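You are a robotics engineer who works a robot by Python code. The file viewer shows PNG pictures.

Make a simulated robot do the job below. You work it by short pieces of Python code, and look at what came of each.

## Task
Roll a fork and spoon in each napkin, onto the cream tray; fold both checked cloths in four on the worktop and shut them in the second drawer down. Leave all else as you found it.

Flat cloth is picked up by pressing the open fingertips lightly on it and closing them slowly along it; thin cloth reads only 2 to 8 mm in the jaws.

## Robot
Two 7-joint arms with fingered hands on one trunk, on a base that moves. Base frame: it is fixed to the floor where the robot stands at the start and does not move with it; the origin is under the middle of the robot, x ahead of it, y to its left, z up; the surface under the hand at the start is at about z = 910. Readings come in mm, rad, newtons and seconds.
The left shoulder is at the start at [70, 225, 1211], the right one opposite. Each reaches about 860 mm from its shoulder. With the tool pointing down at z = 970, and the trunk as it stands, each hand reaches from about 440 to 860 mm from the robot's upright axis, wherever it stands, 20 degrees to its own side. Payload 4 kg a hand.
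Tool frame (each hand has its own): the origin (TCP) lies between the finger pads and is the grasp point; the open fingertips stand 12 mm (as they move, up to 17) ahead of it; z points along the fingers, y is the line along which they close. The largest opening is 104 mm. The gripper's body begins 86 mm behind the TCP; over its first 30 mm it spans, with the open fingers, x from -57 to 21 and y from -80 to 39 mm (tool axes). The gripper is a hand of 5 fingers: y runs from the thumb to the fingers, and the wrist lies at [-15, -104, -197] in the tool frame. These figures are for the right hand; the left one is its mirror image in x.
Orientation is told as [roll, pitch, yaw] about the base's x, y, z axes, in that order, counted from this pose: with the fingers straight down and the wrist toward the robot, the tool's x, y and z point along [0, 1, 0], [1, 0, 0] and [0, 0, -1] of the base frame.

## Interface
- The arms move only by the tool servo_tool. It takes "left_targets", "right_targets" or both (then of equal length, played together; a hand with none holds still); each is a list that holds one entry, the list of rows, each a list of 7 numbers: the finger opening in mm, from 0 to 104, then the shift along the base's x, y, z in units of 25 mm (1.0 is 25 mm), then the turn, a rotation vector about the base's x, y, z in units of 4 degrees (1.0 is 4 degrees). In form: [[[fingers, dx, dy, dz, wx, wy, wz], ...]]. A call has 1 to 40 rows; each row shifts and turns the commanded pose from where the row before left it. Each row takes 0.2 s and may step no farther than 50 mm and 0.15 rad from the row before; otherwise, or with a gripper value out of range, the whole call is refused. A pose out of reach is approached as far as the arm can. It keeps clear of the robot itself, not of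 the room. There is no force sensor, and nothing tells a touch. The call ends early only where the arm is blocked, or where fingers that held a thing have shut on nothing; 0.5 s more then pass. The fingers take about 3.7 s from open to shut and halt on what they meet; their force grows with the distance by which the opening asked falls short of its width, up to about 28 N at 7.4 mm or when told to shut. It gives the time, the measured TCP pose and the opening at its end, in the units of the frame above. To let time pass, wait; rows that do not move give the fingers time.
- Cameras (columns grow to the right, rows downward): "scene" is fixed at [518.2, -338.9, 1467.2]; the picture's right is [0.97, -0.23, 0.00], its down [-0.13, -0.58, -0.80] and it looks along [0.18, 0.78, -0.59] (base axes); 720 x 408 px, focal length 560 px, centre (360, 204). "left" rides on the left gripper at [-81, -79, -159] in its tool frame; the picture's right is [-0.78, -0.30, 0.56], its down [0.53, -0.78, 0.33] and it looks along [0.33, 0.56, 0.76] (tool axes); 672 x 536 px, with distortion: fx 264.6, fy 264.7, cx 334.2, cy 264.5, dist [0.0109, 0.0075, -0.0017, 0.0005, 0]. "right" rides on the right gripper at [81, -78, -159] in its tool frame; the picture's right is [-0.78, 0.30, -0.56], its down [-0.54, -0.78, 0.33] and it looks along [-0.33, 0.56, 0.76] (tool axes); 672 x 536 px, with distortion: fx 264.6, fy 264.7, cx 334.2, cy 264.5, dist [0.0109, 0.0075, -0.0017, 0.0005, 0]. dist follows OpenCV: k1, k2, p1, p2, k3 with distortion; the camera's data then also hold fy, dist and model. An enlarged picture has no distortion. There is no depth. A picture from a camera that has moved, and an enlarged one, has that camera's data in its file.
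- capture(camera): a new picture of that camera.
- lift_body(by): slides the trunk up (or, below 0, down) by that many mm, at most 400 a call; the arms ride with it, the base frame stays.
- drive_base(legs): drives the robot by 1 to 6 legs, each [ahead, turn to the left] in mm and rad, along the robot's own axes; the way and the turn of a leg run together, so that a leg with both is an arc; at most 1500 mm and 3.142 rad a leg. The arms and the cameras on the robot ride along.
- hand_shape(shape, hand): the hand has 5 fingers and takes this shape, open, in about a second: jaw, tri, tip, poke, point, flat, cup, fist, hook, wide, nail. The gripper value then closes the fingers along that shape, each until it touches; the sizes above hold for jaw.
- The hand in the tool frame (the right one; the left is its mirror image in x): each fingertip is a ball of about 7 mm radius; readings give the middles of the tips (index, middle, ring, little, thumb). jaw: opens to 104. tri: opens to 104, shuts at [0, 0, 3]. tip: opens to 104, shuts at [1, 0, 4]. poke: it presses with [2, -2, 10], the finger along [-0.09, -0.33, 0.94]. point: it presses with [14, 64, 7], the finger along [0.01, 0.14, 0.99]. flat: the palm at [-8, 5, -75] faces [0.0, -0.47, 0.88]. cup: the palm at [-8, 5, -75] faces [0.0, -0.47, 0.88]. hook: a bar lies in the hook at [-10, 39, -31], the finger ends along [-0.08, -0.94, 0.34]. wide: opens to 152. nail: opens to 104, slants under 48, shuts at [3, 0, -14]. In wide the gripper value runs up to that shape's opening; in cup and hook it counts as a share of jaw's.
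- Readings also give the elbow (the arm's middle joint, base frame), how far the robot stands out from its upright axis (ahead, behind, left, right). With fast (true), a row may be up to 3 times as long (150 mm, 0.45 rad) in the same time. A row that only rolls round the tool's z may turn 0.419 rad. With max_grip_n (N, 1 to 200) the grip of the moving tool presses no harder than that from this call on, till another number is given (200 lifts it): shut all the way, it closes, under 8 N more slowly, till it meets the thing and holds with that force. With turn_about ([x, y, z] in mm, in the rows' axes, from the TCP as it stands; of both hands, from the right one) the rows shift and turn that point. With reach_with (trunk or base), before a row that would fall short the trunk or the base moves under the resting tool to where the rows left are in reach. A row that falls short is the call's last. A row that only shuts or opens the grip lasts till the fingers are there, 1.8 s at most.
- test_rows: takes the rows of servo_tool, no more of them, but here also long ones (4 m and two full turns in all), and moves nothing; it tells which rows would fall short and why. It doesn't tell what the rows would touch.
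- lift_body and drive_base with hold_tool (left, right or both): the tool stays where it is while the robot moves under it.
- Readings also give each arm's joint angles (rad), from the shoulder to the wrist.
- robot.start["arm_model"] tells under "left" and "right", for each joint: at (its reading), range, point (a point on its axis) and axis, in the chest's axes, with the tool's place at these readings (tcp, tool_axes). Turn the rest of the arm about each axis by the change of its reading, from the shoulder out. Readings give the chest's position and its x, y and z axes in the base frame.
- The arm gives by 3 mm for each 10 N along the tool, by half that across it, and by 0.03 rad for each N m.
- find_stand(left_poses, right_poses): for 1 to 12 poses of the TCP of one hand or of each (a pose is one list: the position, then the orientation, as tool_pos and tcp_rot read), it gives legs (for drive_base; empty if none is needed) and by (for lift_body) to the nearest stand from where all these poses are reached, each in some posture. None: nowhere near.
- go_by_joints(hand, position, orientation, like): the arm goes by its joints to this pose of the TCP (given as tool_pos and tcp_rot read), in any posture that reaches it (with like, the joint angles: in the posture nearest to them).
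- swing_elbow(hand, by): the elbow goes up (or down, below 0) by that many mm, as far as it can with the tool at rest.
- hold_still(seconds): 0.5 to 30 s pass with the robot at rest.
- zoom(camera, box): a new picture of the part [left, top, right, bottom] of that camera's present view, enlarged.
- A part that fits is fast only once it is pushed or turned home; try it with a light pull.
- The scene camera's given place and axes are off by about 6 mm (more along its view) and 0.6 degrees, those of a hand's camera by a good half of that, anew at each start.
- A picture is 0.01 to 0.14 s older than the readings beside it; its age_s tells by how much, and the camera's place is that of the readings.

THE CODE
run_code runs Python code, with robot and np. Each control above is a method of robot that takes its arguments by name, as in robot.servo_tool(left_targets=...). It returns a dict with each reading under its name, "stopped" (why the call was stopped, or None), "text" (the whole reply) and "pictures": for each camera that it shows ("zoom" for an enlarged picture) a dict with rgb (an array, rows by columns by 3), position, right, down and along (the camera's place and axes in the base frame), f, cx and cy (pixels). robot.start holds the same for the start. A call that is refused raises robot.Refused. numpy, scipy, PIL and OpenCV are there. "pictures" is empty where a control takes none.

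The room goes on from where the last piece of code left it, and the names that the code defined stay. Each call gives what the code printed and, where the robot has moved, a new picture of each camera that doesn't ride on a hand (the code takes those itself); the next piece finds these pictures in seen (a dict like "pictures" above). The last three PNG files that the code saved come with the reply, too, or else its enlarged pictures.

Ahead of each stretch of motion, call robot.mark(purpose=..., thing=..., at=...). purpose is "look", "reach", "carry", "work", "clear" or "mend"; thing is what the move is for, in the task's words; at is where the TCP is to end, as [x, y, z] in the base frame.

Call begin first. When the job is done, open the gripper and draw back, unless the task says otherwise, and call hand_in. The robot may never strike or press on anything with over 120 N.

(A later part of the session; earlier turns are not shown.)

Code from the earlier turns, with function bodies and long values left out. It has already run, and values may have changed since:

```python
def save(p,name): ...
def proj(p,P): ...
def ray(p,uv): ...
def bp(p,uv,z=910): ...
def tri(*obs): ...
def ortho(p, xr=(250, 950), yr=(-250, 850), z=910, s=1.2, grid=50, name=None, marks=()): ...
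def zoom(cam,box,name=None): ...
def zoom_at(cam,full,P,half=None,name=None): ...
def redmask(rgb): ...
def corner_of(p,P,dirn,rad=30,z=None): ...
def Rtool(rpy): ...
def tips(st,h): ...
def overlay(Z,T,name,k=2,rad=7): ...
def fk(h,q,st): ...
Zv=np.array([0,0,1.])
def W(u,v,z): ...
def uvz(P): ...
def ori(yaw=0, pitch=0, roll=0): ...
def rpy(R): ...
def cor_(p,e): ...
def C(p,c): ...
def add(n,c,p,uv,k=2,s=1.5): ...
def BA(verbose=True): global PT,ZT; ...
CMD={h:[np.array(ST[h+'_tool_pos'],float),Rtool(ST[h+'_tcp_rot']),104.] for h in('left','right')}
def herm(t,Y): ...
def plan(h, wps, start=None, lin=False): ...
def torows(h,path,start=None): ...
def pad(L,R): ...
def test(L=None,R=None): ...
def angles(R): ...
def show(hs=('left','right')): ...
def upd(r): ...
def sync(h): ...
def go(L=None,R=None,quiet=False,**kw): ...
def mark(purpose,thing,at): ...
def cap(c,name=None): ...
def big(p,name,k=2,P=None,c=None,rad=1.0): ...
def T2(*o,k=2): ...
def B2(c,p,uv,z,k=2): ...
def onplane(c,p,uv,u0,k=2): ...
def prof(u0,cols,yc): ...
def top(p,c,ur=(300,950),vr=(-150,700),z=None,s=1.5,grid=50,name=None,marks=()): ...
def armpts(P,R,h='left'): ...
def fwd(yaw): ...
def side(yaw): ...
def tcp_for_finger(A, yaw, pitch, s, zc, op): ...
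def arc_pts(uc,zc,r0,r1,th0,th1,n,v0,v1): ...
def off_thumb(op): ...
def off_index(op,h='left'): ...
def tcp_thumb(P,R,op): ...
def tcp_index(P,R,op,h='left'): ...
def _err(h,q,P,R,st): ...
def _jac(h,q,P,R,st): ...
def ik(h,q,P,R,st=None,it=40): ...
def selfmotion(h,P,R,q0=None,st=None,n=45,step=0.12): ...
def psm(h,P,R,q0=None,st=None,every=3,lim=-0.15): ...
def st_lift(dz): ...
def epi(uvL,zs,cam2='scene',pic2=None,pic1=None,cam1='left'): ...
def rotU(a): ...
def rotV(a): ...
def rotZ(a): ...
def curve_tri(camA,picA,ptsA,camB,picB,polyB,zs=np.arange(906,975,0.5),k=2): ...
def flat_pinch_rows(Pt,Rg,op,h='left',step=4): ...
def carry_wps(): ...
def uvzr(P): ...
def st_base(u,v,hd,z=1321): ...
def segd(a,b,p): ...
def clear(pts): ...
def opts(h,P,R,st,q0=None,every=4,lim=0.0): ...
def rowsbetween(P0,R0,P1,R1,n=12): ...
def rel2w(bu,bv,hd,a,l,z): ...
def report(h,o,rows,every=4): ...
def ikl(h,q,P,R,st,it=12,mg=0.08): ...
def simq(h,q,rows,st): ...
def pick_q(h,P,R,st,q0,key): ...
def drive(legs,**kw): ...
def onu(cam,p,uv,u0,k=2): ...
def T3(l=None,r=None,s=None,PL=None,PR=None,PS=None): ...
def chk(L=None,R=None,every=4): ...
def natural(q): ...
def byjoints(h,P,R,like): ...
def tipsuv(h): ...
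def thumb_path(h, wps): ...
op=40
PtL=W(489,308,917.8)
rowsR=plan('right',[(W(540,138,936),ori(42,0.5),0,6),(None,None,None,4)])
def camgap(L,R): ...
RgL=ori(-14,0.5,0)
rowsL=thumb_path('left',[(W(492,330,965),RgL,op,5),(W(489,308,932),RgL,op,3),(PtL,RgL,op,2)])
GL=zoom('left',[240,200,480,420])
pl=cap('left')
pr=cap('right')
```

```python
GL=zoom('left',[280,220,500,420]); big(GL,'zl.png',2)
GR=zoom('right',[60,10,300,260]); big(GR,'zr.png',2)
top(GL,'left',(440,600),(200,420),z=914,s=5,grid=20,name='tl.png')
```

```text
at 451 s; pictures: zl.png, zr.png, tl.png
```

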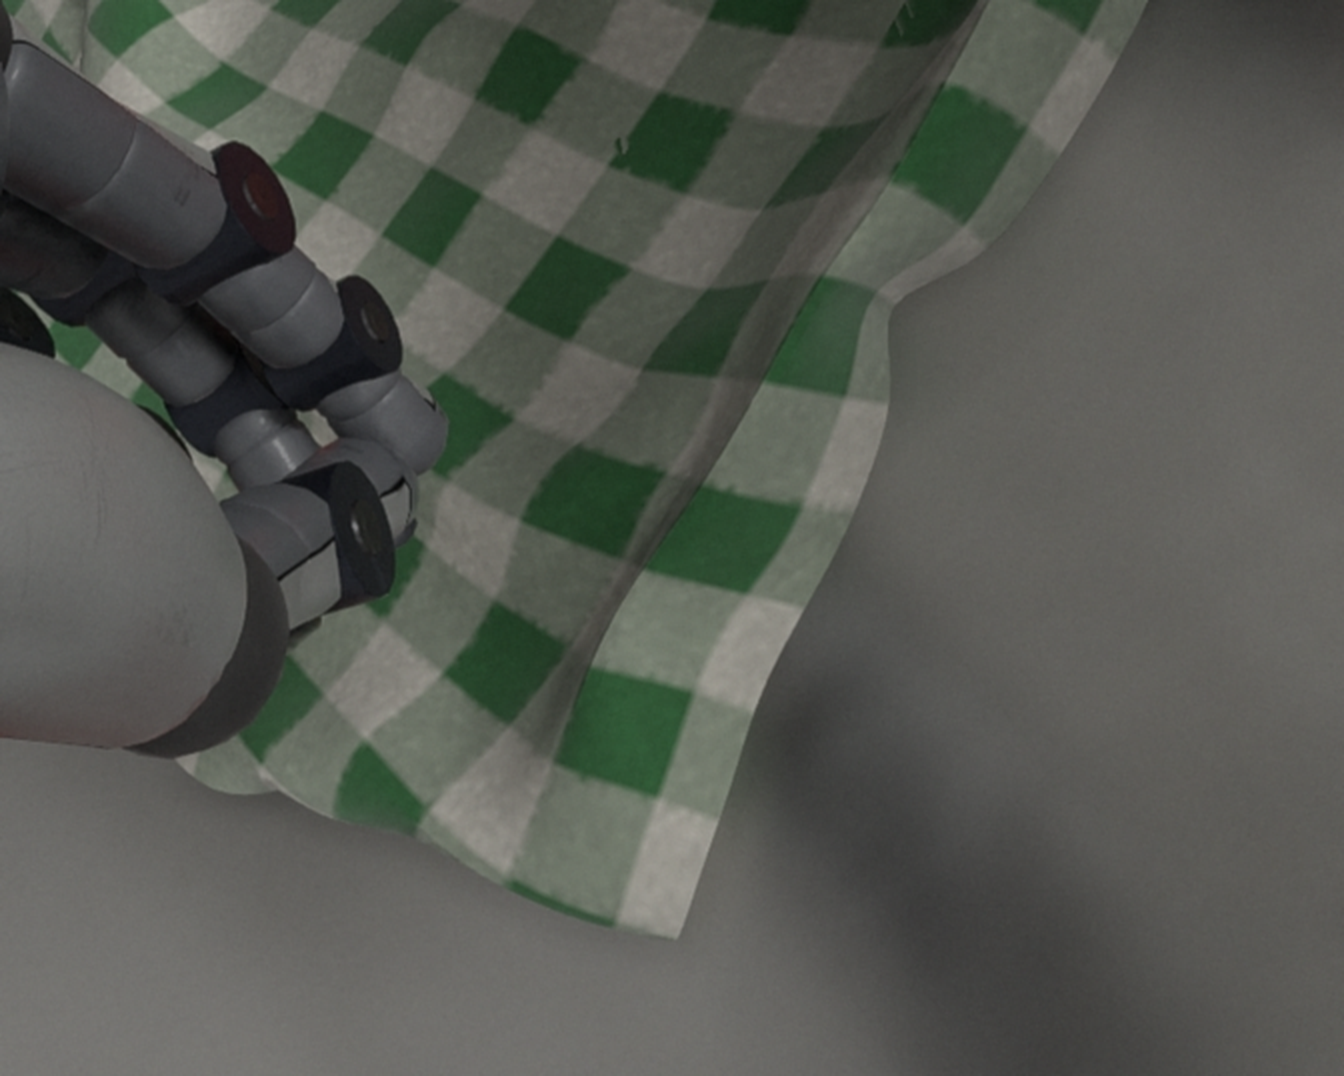

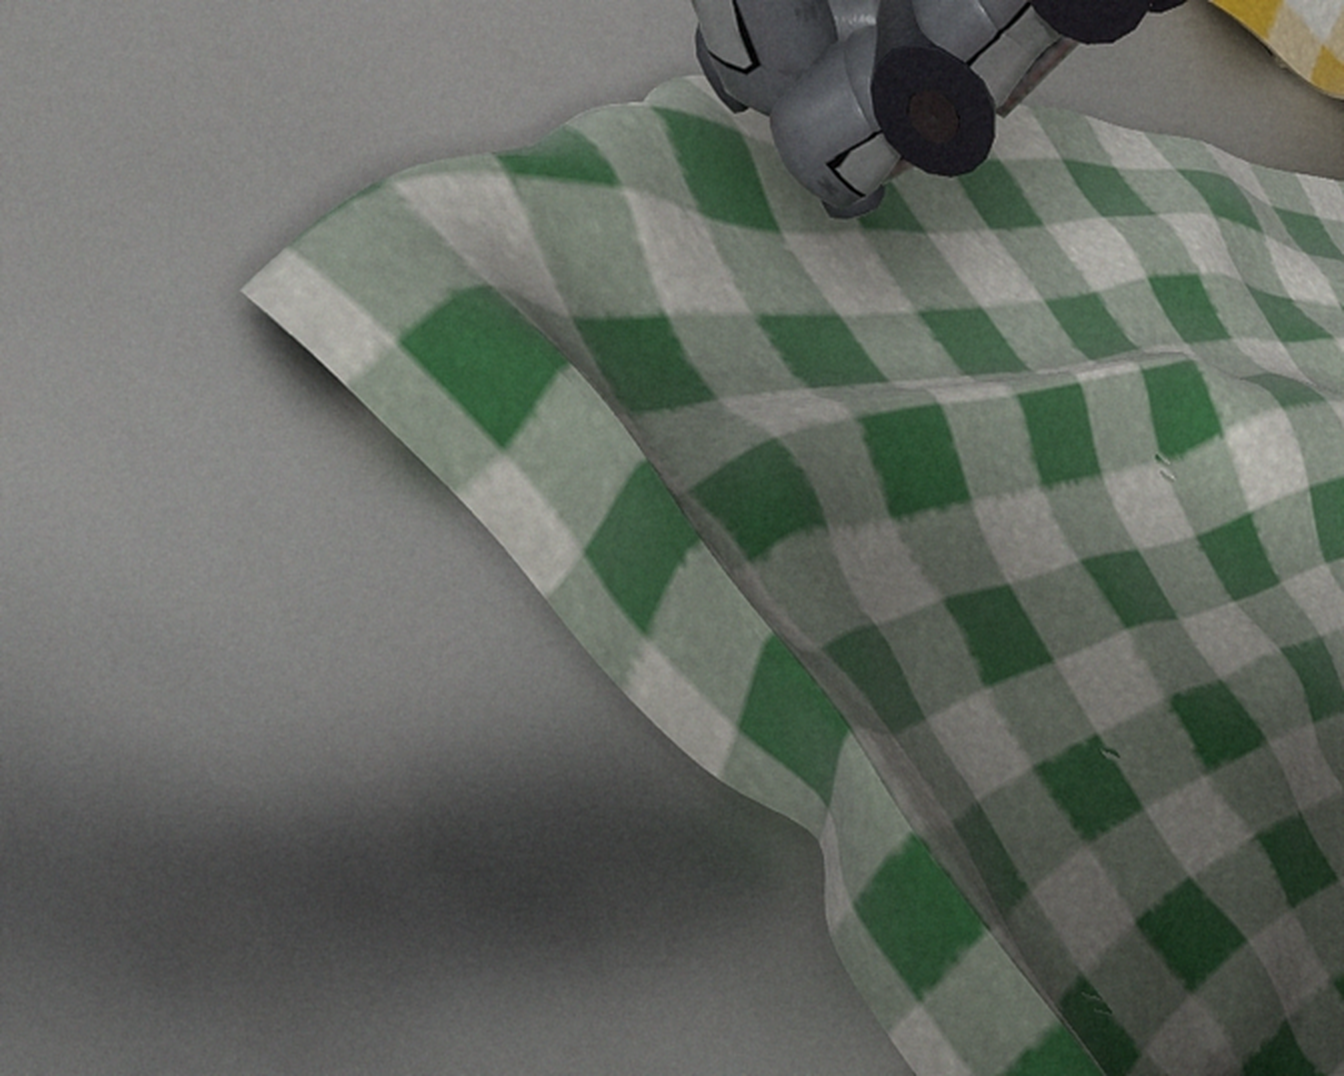

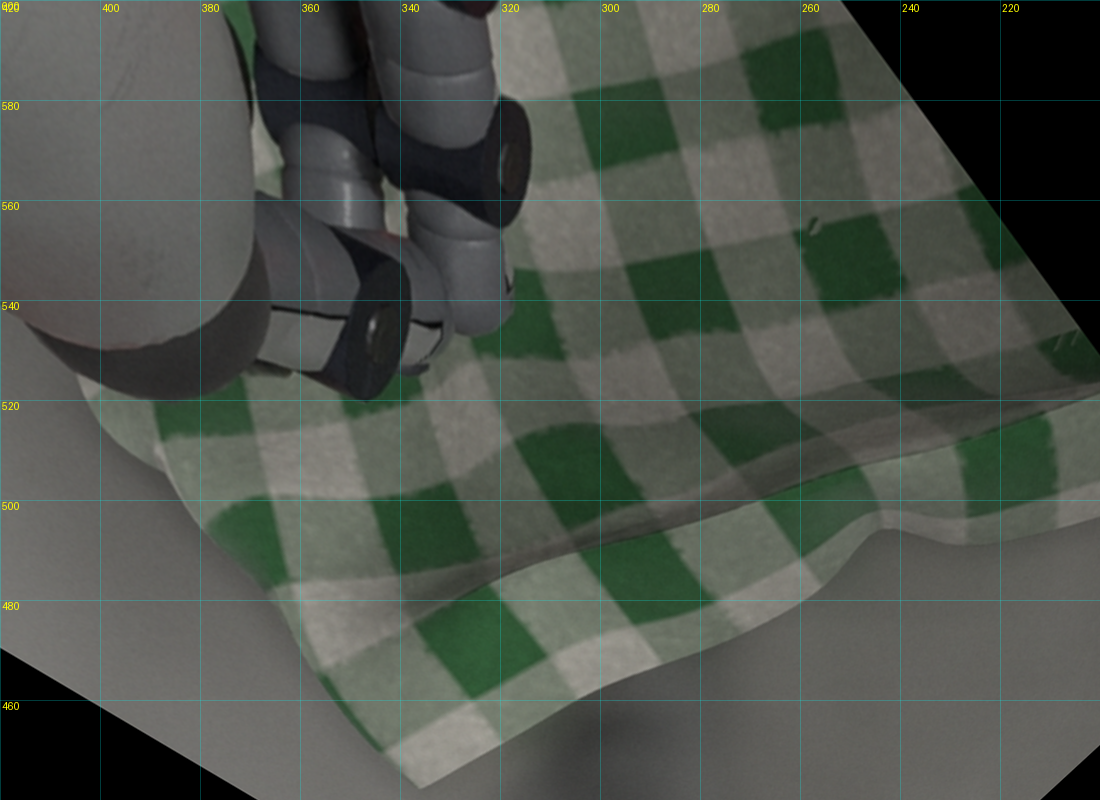

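```python
for nm,l,r in (('fold',(680,938),(243,291)),('e1',(720,820),(351,388)),('e2',(750,710),(457,493)),('e3',(803,605),(547,596)),('e4',(851,512),(624,690)),('e5',(888,402),(722,779)),('kink',(892,305),(822,842)),('in1',(657,797),(401,338)),('in2',(691,691),(505,447)),('in3',(554,761),(456,291)),('in4',(583,668),(570,366)),('f2',(510,878),(385,183)),('f3',(415,832),(497,156))):
    print(nm,T3(l,r))
```

```text
fold (array([441.9, 335.4, 914.3]), array([0.1, 0.1]))
e1 (array([450.6, 318.4, 916.7]), array([0.1, 0.1]))
e2 (array([460.5, 304.6, 913.4]), array([0.5, 0.5]))
e3 (array([467.6, 287.3, 913. ]), array([0.3, 0.3]))
e4 (array([474.1, 271.8, 911.6]), array([0.3, 0.3]))
e5 (array([483.5, 255.3, 912. ]), array([0.2, 0.2]))
kink (array([495.8, 243.7, 910.6]), array([0.2, 0.2]))
in1 (array([457.7, 322.8, 922.7]), array([0.1, 0.1]))
in2 (array([467.4, 309.3, 918.6]), array([0.3, 0.3]))
in3 (array([468.9, 332.3, 924.8]), array([2.7, 2.7]))
in4 (array([478.7, 319.6, 925.7]), array([0.8, 0.8]))
f2 (array([462.3, 350.5, 923.7]), array([0.5, 0.5]))
f3 (array([478.6, 361.5, 923.4]), array([0.1, 0.1]))
at 451 s; pictures: none, as the robot has not moved
```

```python
RgL=ori(-10,0.3,0); op=58
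PtL=W(475,292,917.5)
mark('mend','green checked cloth, corner',tcp_thumb(PtL,RgL,0))
rowsL=thumb_path('left',[(W(478,297,955),RgL,40,7),(W(475,292,932),RgL,op,4),(PtL,RgL,op,3)])
print('camera gap',camgap(rowsL+flat_pinch_rows(PtL,RgL,op),[CMD['right']]*60))
go(L=rowsL); print(tipsuv('left'))
rows=flat_pinch_rows(PtL,RgL,op)[1:]
go(L=rows[:10]); print(tipsuv('left'))
GL=zoom('left',[260,220,460,400]); big(GL,'zl.png',2)
GR=zoom('right',[60,10,300,260]); big(GR,'zr.png',2)
```

```text
camera gap 72.95029765127842
left uvz [509.6 285.  922.8] ypr [-10.2  -0.1  -0.2] gap 57.5 | err [-1.8 -0.6  2.5] [-0.2 -0.4 -0.2] | elbow uvz [ 165.8  483.  1021. ] q [0.34, 0.21, -0.63, 1.82, 0.13, -1.36, 0.42]
clock 454.6 base [-24.3, 180.7, 0.223] chest z 1321.8
[[543.8 272.8 918.7]
 [546.8 289.5 918.3]
 [550.9 305.8 923.1]
 [554.5 320.6 934.8]
 [473.2 291.1 920.1]]
left uvz [490.2 288.1 921.9] ypr [-10.2   0.1  -0.2] gap 17.5 | err [-1.6 -0.9  1.5] [-0.2 -0.2 -0.2] | elbow uvz [ 149.6  490.1 1017. ] q [0.29, 0.24, -0.63, 1.89, 0.12, -1.38, 0.43]
clock 457.1 base [-24.3, 180.7, 0.223] chest z 1321.7
[[501.2 280.4 919.3]
 [506.8 296.2 918.9]
 [508.7 313.4 922.3]
 [513.3 327.  933.5]
 [486.9 287.1 923. ]]
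at 458 s; pictures: scene, zl.png, zr.png
```

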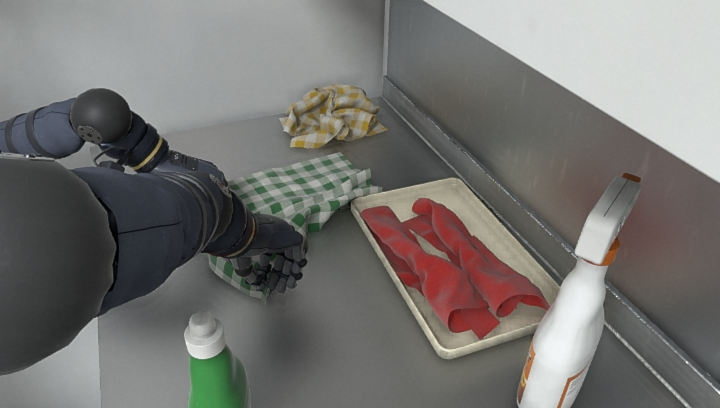

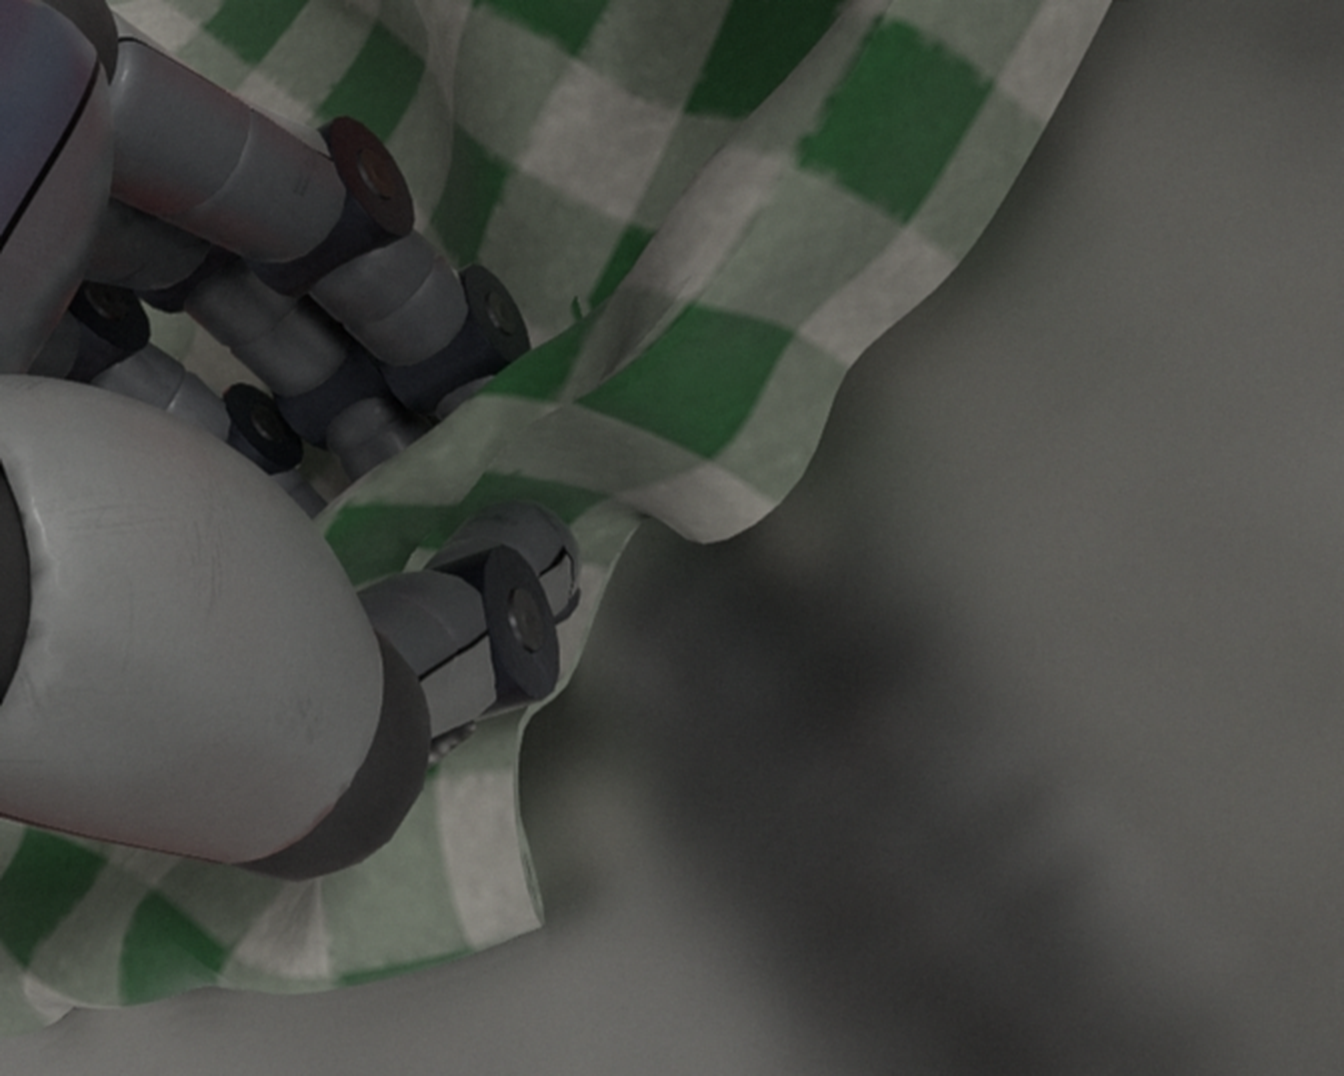

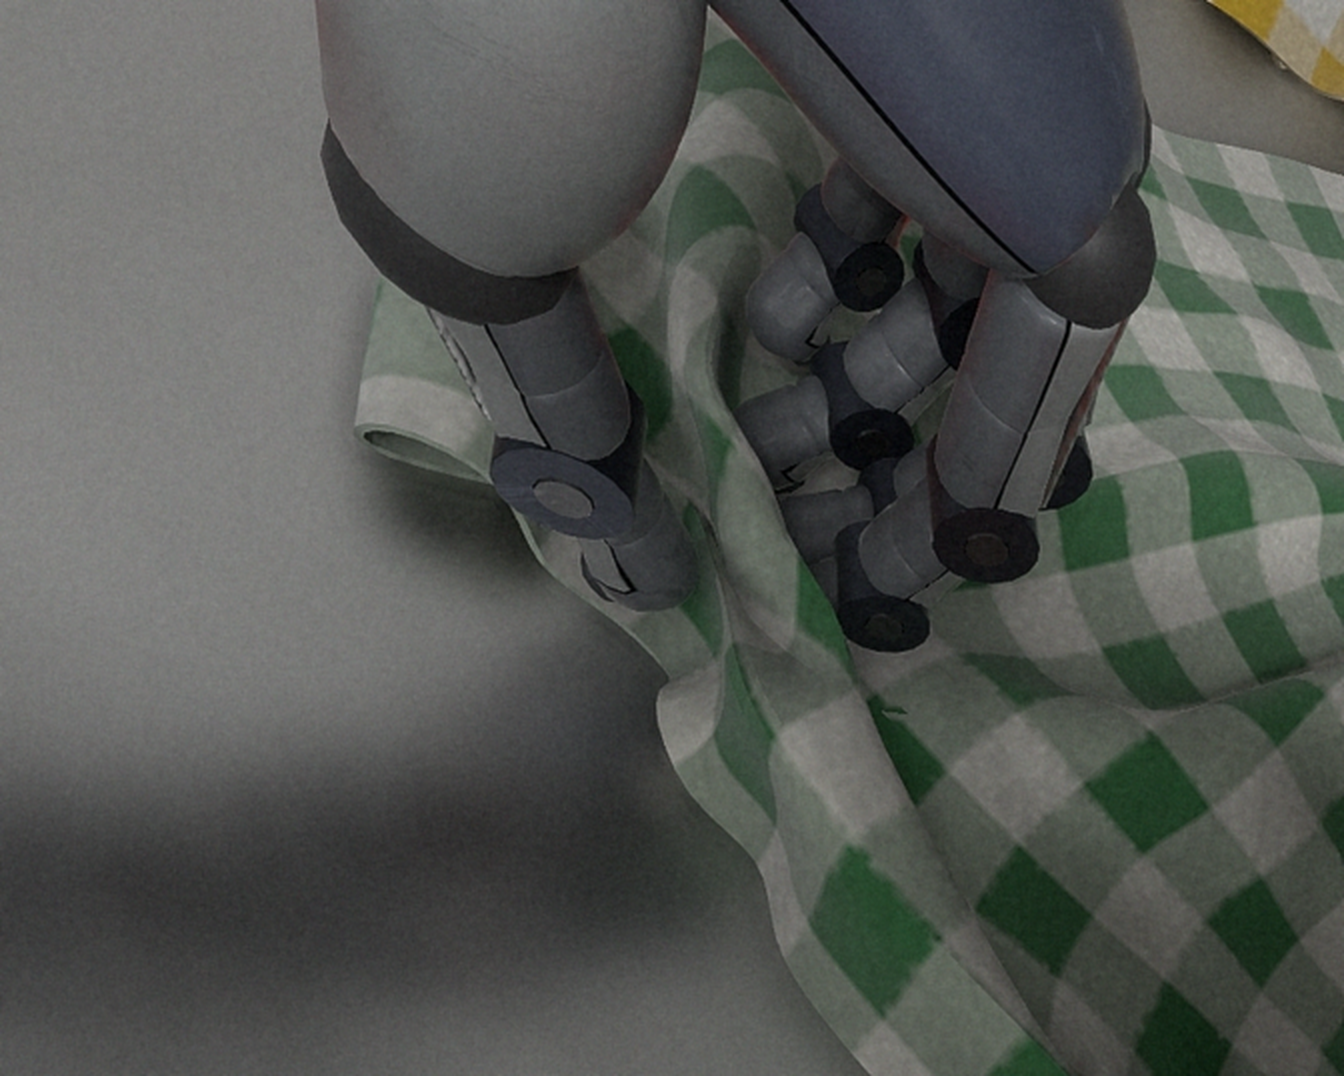

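```python
Pe=CMD['left'][0]
go(L=[(Pe+Zv*0.5,RgL,10),(Pe+Zv*1,RgL,0),(Pe+Zv*1,RgL,0),(Pe+Zv*3,RgL,0)],max_grip_n=12)
mark('work','green checked cloth, corner',W(497,312,985))
go(L=plan('left',[(W(495,305,985),ori(-14,0),0,4)]))
pl=cap('left'); big(pl,'l.png',2)
pr=cap('right'); big(pr,'r.png',2)
```

```text
left uvz [490.2 288.5 924.1] ypr [-10.2   0.2  -0.2] gap 9.2 | err [-1.5 -0.5  0.7] [-0.2 -0.1 -0.2] | elbow uvz [ 151.6  489.9 1017. ] q [0.3, 0.23, -0.63, 1.89, 0.12, -1.39, 0.43]
clock 459.4 base [-24.3, 180.7, 0.223] chest z 1321.7
left uvz [493.5 302.9 986. ] ypr [-14.   -0.1   0. ] gap 7.1 | err [-1.5 -2.1  1. ] [-0.  -0.1 -0. ] | elbow uvz [ 176.4  502.9 1031. ] q [0.39, 0.26, -0.57, 2.0, 0.26, -1.54, 0.35]
clock 460.6 base [-24.3, 180.7, 0.223] chest z 1321.7
at 461 s; pictures: scene, l.png, r.png
```

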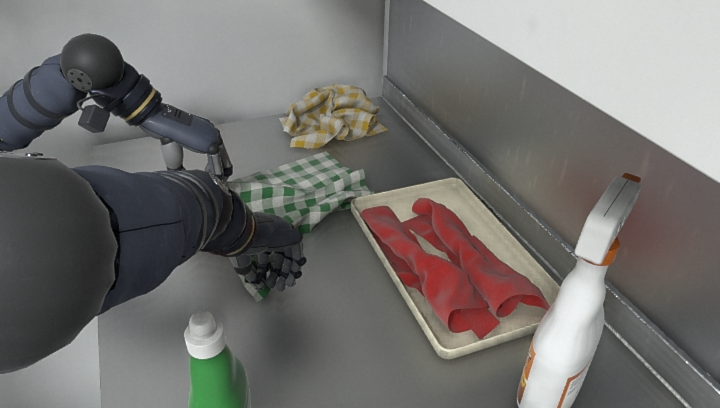

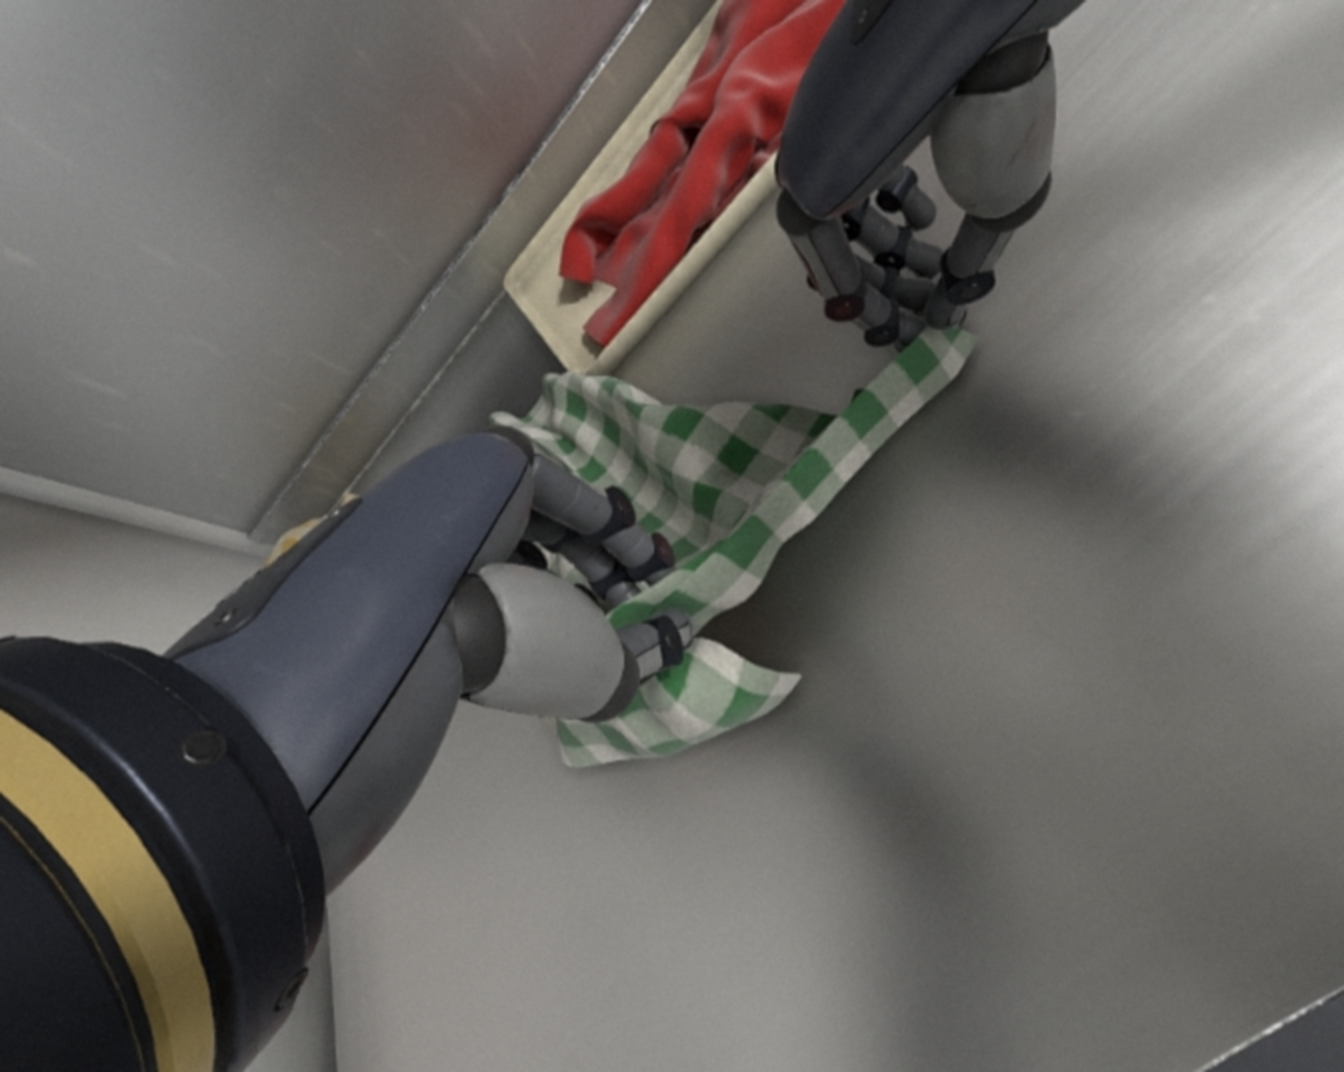

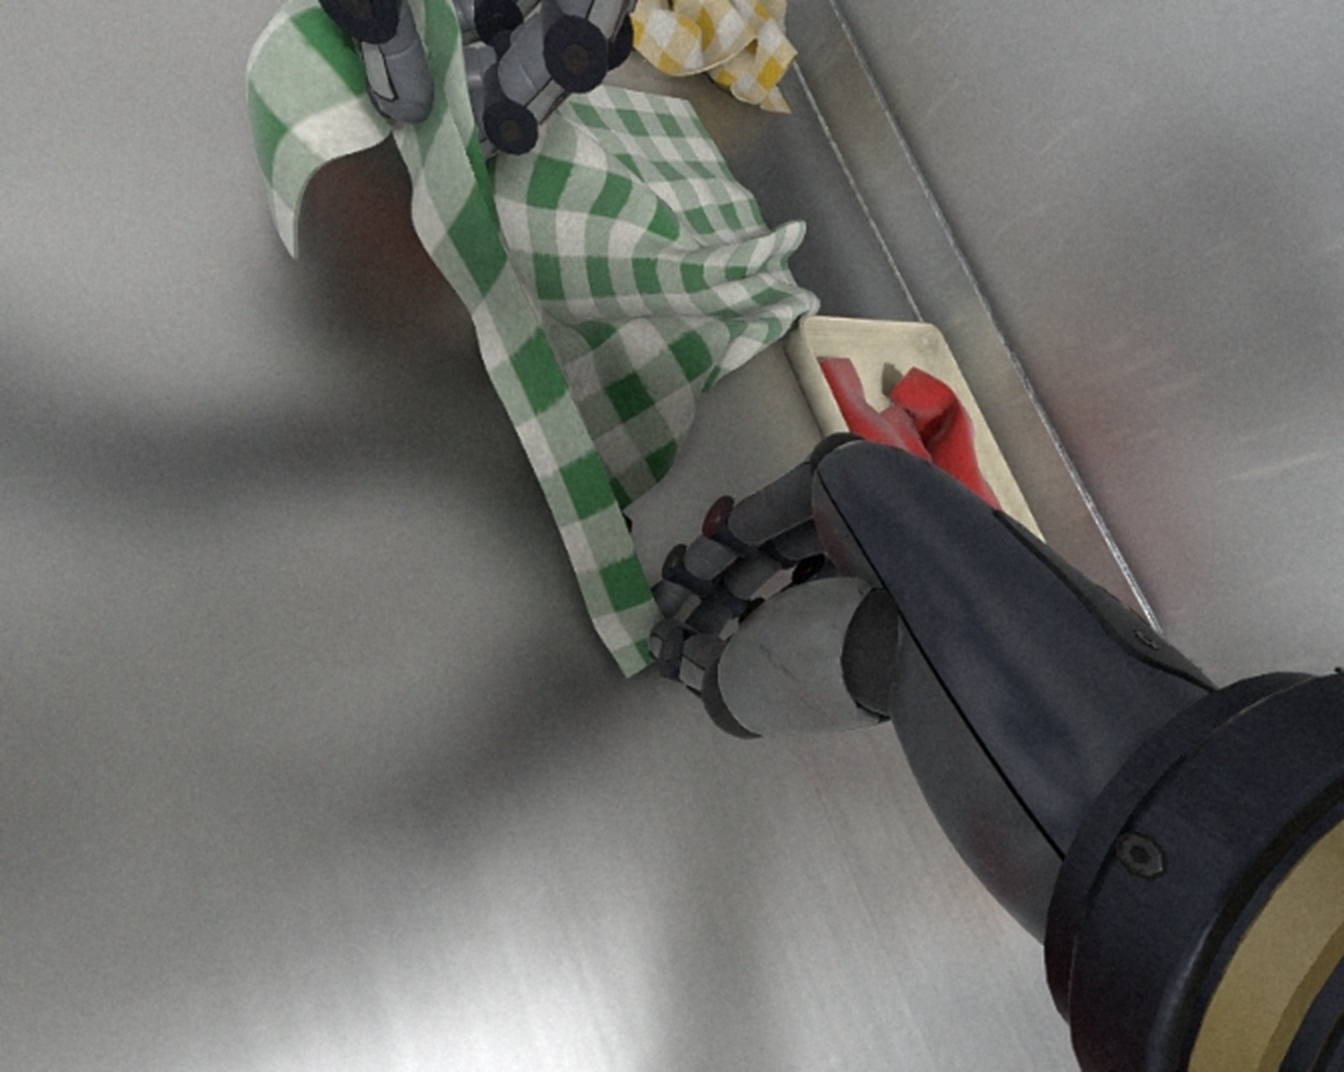

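```python
show()
GL=zoom('left',[380,120,540,260]); big(GL,'zl.png',2)
GR=zoom('right',[230,200,430,390]); big(GR,'zr.png',2)
GS=zoom('scene',[200,130,400,320]); big(GS,'zs.png',2)
```

```text
left uvz [493.5 302.9 986. ] ypr [-14.   -0.1   0. ] gap 7.1 | err [-1.5 -2.1  1. ] [-0.  -0.1 -0. ] | elbow uvz [ 176.4  502.9 1031. ] q [0.39, 0.26, -0.57, 2.0, 0.26, -1.54, 0.35]
right uvz [539.6 140.5 937.5] ypr [42.2  0.3  0.1] gap 4.6 | err [-0.4  2.5  1.5] [ 0.2 -0.1  0.2] | elbow uvz [ 384.8 -185.7 1304. ] q [1.55, 0.62, -2.14, 1.78, 0.75, -0.54, 1.06]
clock 460.6 base [-24.3, 180.7, 0.223] chest z 1321.7
at 461 s; pictures: zl.png, zr.png, zs.png
```

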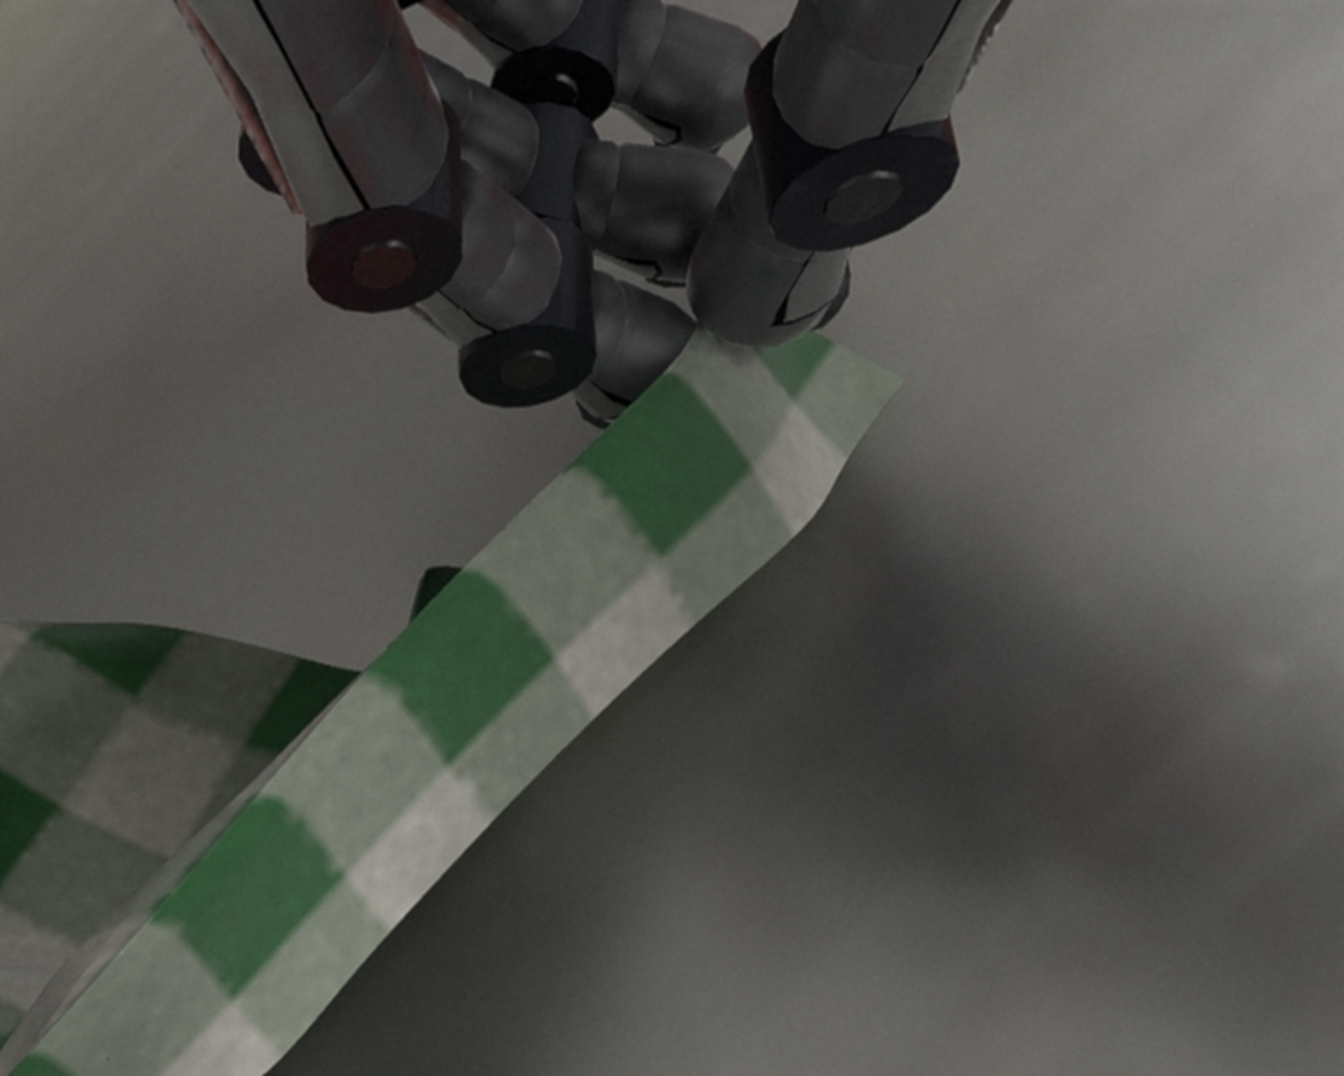

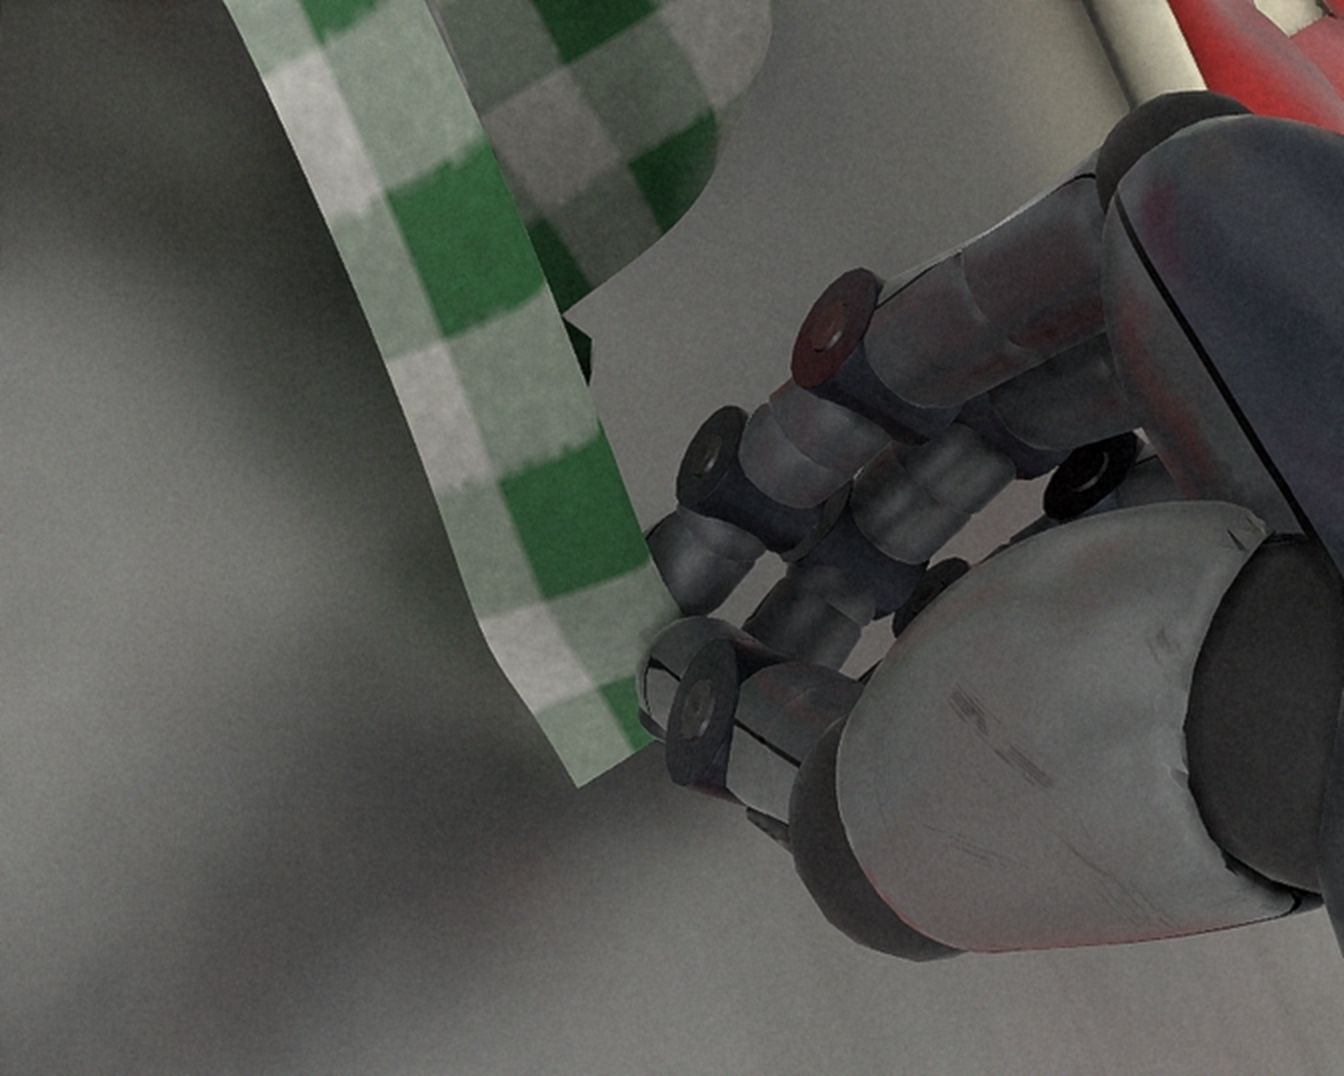

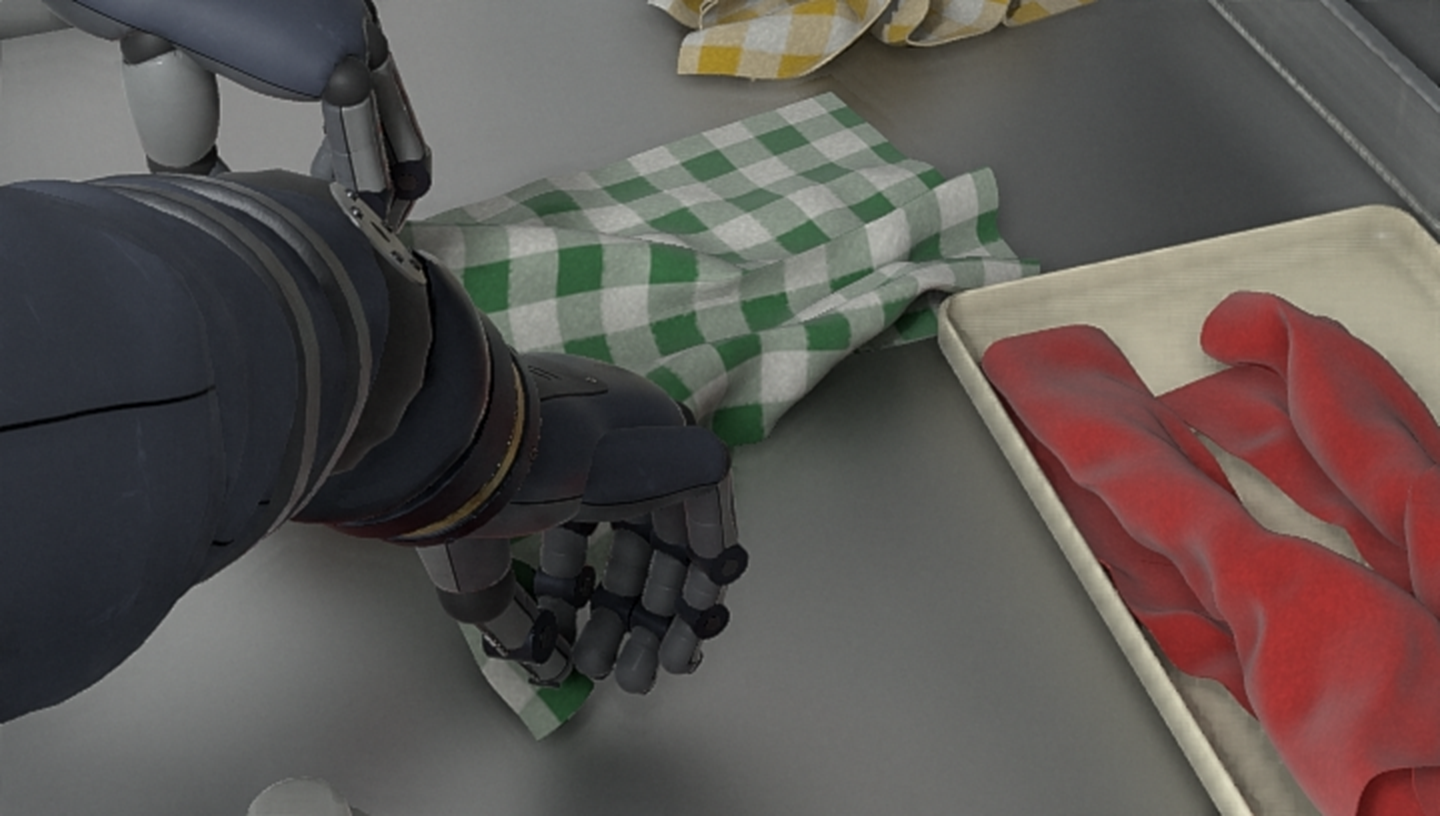

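```python
print('C tip',T2(('left',pl,(800,677)),('right',pr,(296,258))))
print('wing1',T2(('left',pl,(737,686)),('right',pr,(290,128))))
print('wing2',T2(('left',pl,(768,700)),('right',pr,(272,175))))
print('left edge bend',B2('left',pl,(570,766),914), B2('left',pl,(570,766),935))
print('A tip',T3((905,378),(580,787)))
```

```text
C tip (array([462.9, 286.1, 937.6]), array([0., 0.]))
wing1 (array([465.3, 299.7, 967.5]), array([0.3, 0.3]))
wing2 (array([459.8, 297.6, 953.8]), array([0.7, 0.7]))
left edge bend [516. 421. 914.] [505.1 404.6 935. ]
A tip (array([530.4, 130.6, 913. ]), array([0., 0.]))
at 461 s; pictures: none, as the robot has not moved
```

```python
RL=ori(-14,0); RR=ori(38,0.3)
mark('work','green checked cloth, corner',W(515,305,926))
rowsL=plan('left',[(W(494,312,983),RL,0,1),(W(490,378,975),RL,0,4),(W(492,370,960),RL,0,2),(W(505,330,946),RL,0,3),(W(515,303,928),RL,0,3)])
rowsR=plan('right',[(W(540,154,936),ori(42,0.5),0,1),(W(535,221,936),RR,0,4),(W(535,212,934),RR,0,2),(W(540,169,930),RR,0,3),(W(545,140,927),RR,0,3)])
print(np.round([np.linalg.norm(a[0]-b[0]) for a,b in zip(rowsL,rowsR)]),camgap(rowsL,rowsR))
go(L=rowsL,R=rowsR)
pl=cap('left'); big(pl,'l.png',2)
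pr=cap('right'); big(pr,'r.png',2)
```

```text
[171. 167. 166. 168. 168. 167. 166. 166. 166. 166. 165. 166. 166.] 88.46427326639169
left uvz [513.  302.7 928.4] ypr [-14.   0.   0.] gap 7.1 | err [-2.  -0.3  0.4] [ 0.  0. -0.] | elbow uvz [ 165.5  496.2 1023.1] q [0.35, 0.25, -0.58, 1.83, 0.22, -1.35, 0.32]
right uvz [544.9 140.5 927.9] ypr [38.4  0.4 -0.2] gap 3.5 | err [-0.1  0.5  0.9] [-0.2 -0.1  0.4] | elbow uvz [ 385.  -183.7 1290. ] q [1.49, 0.62, -2.1, 1.76, 0.7, -0.6, 1.12]
clock 464.1 base [-24.3, 180.7, 0.223] chest z 1320.9
at 464 s; pictures: scene, l.png, r.png
```

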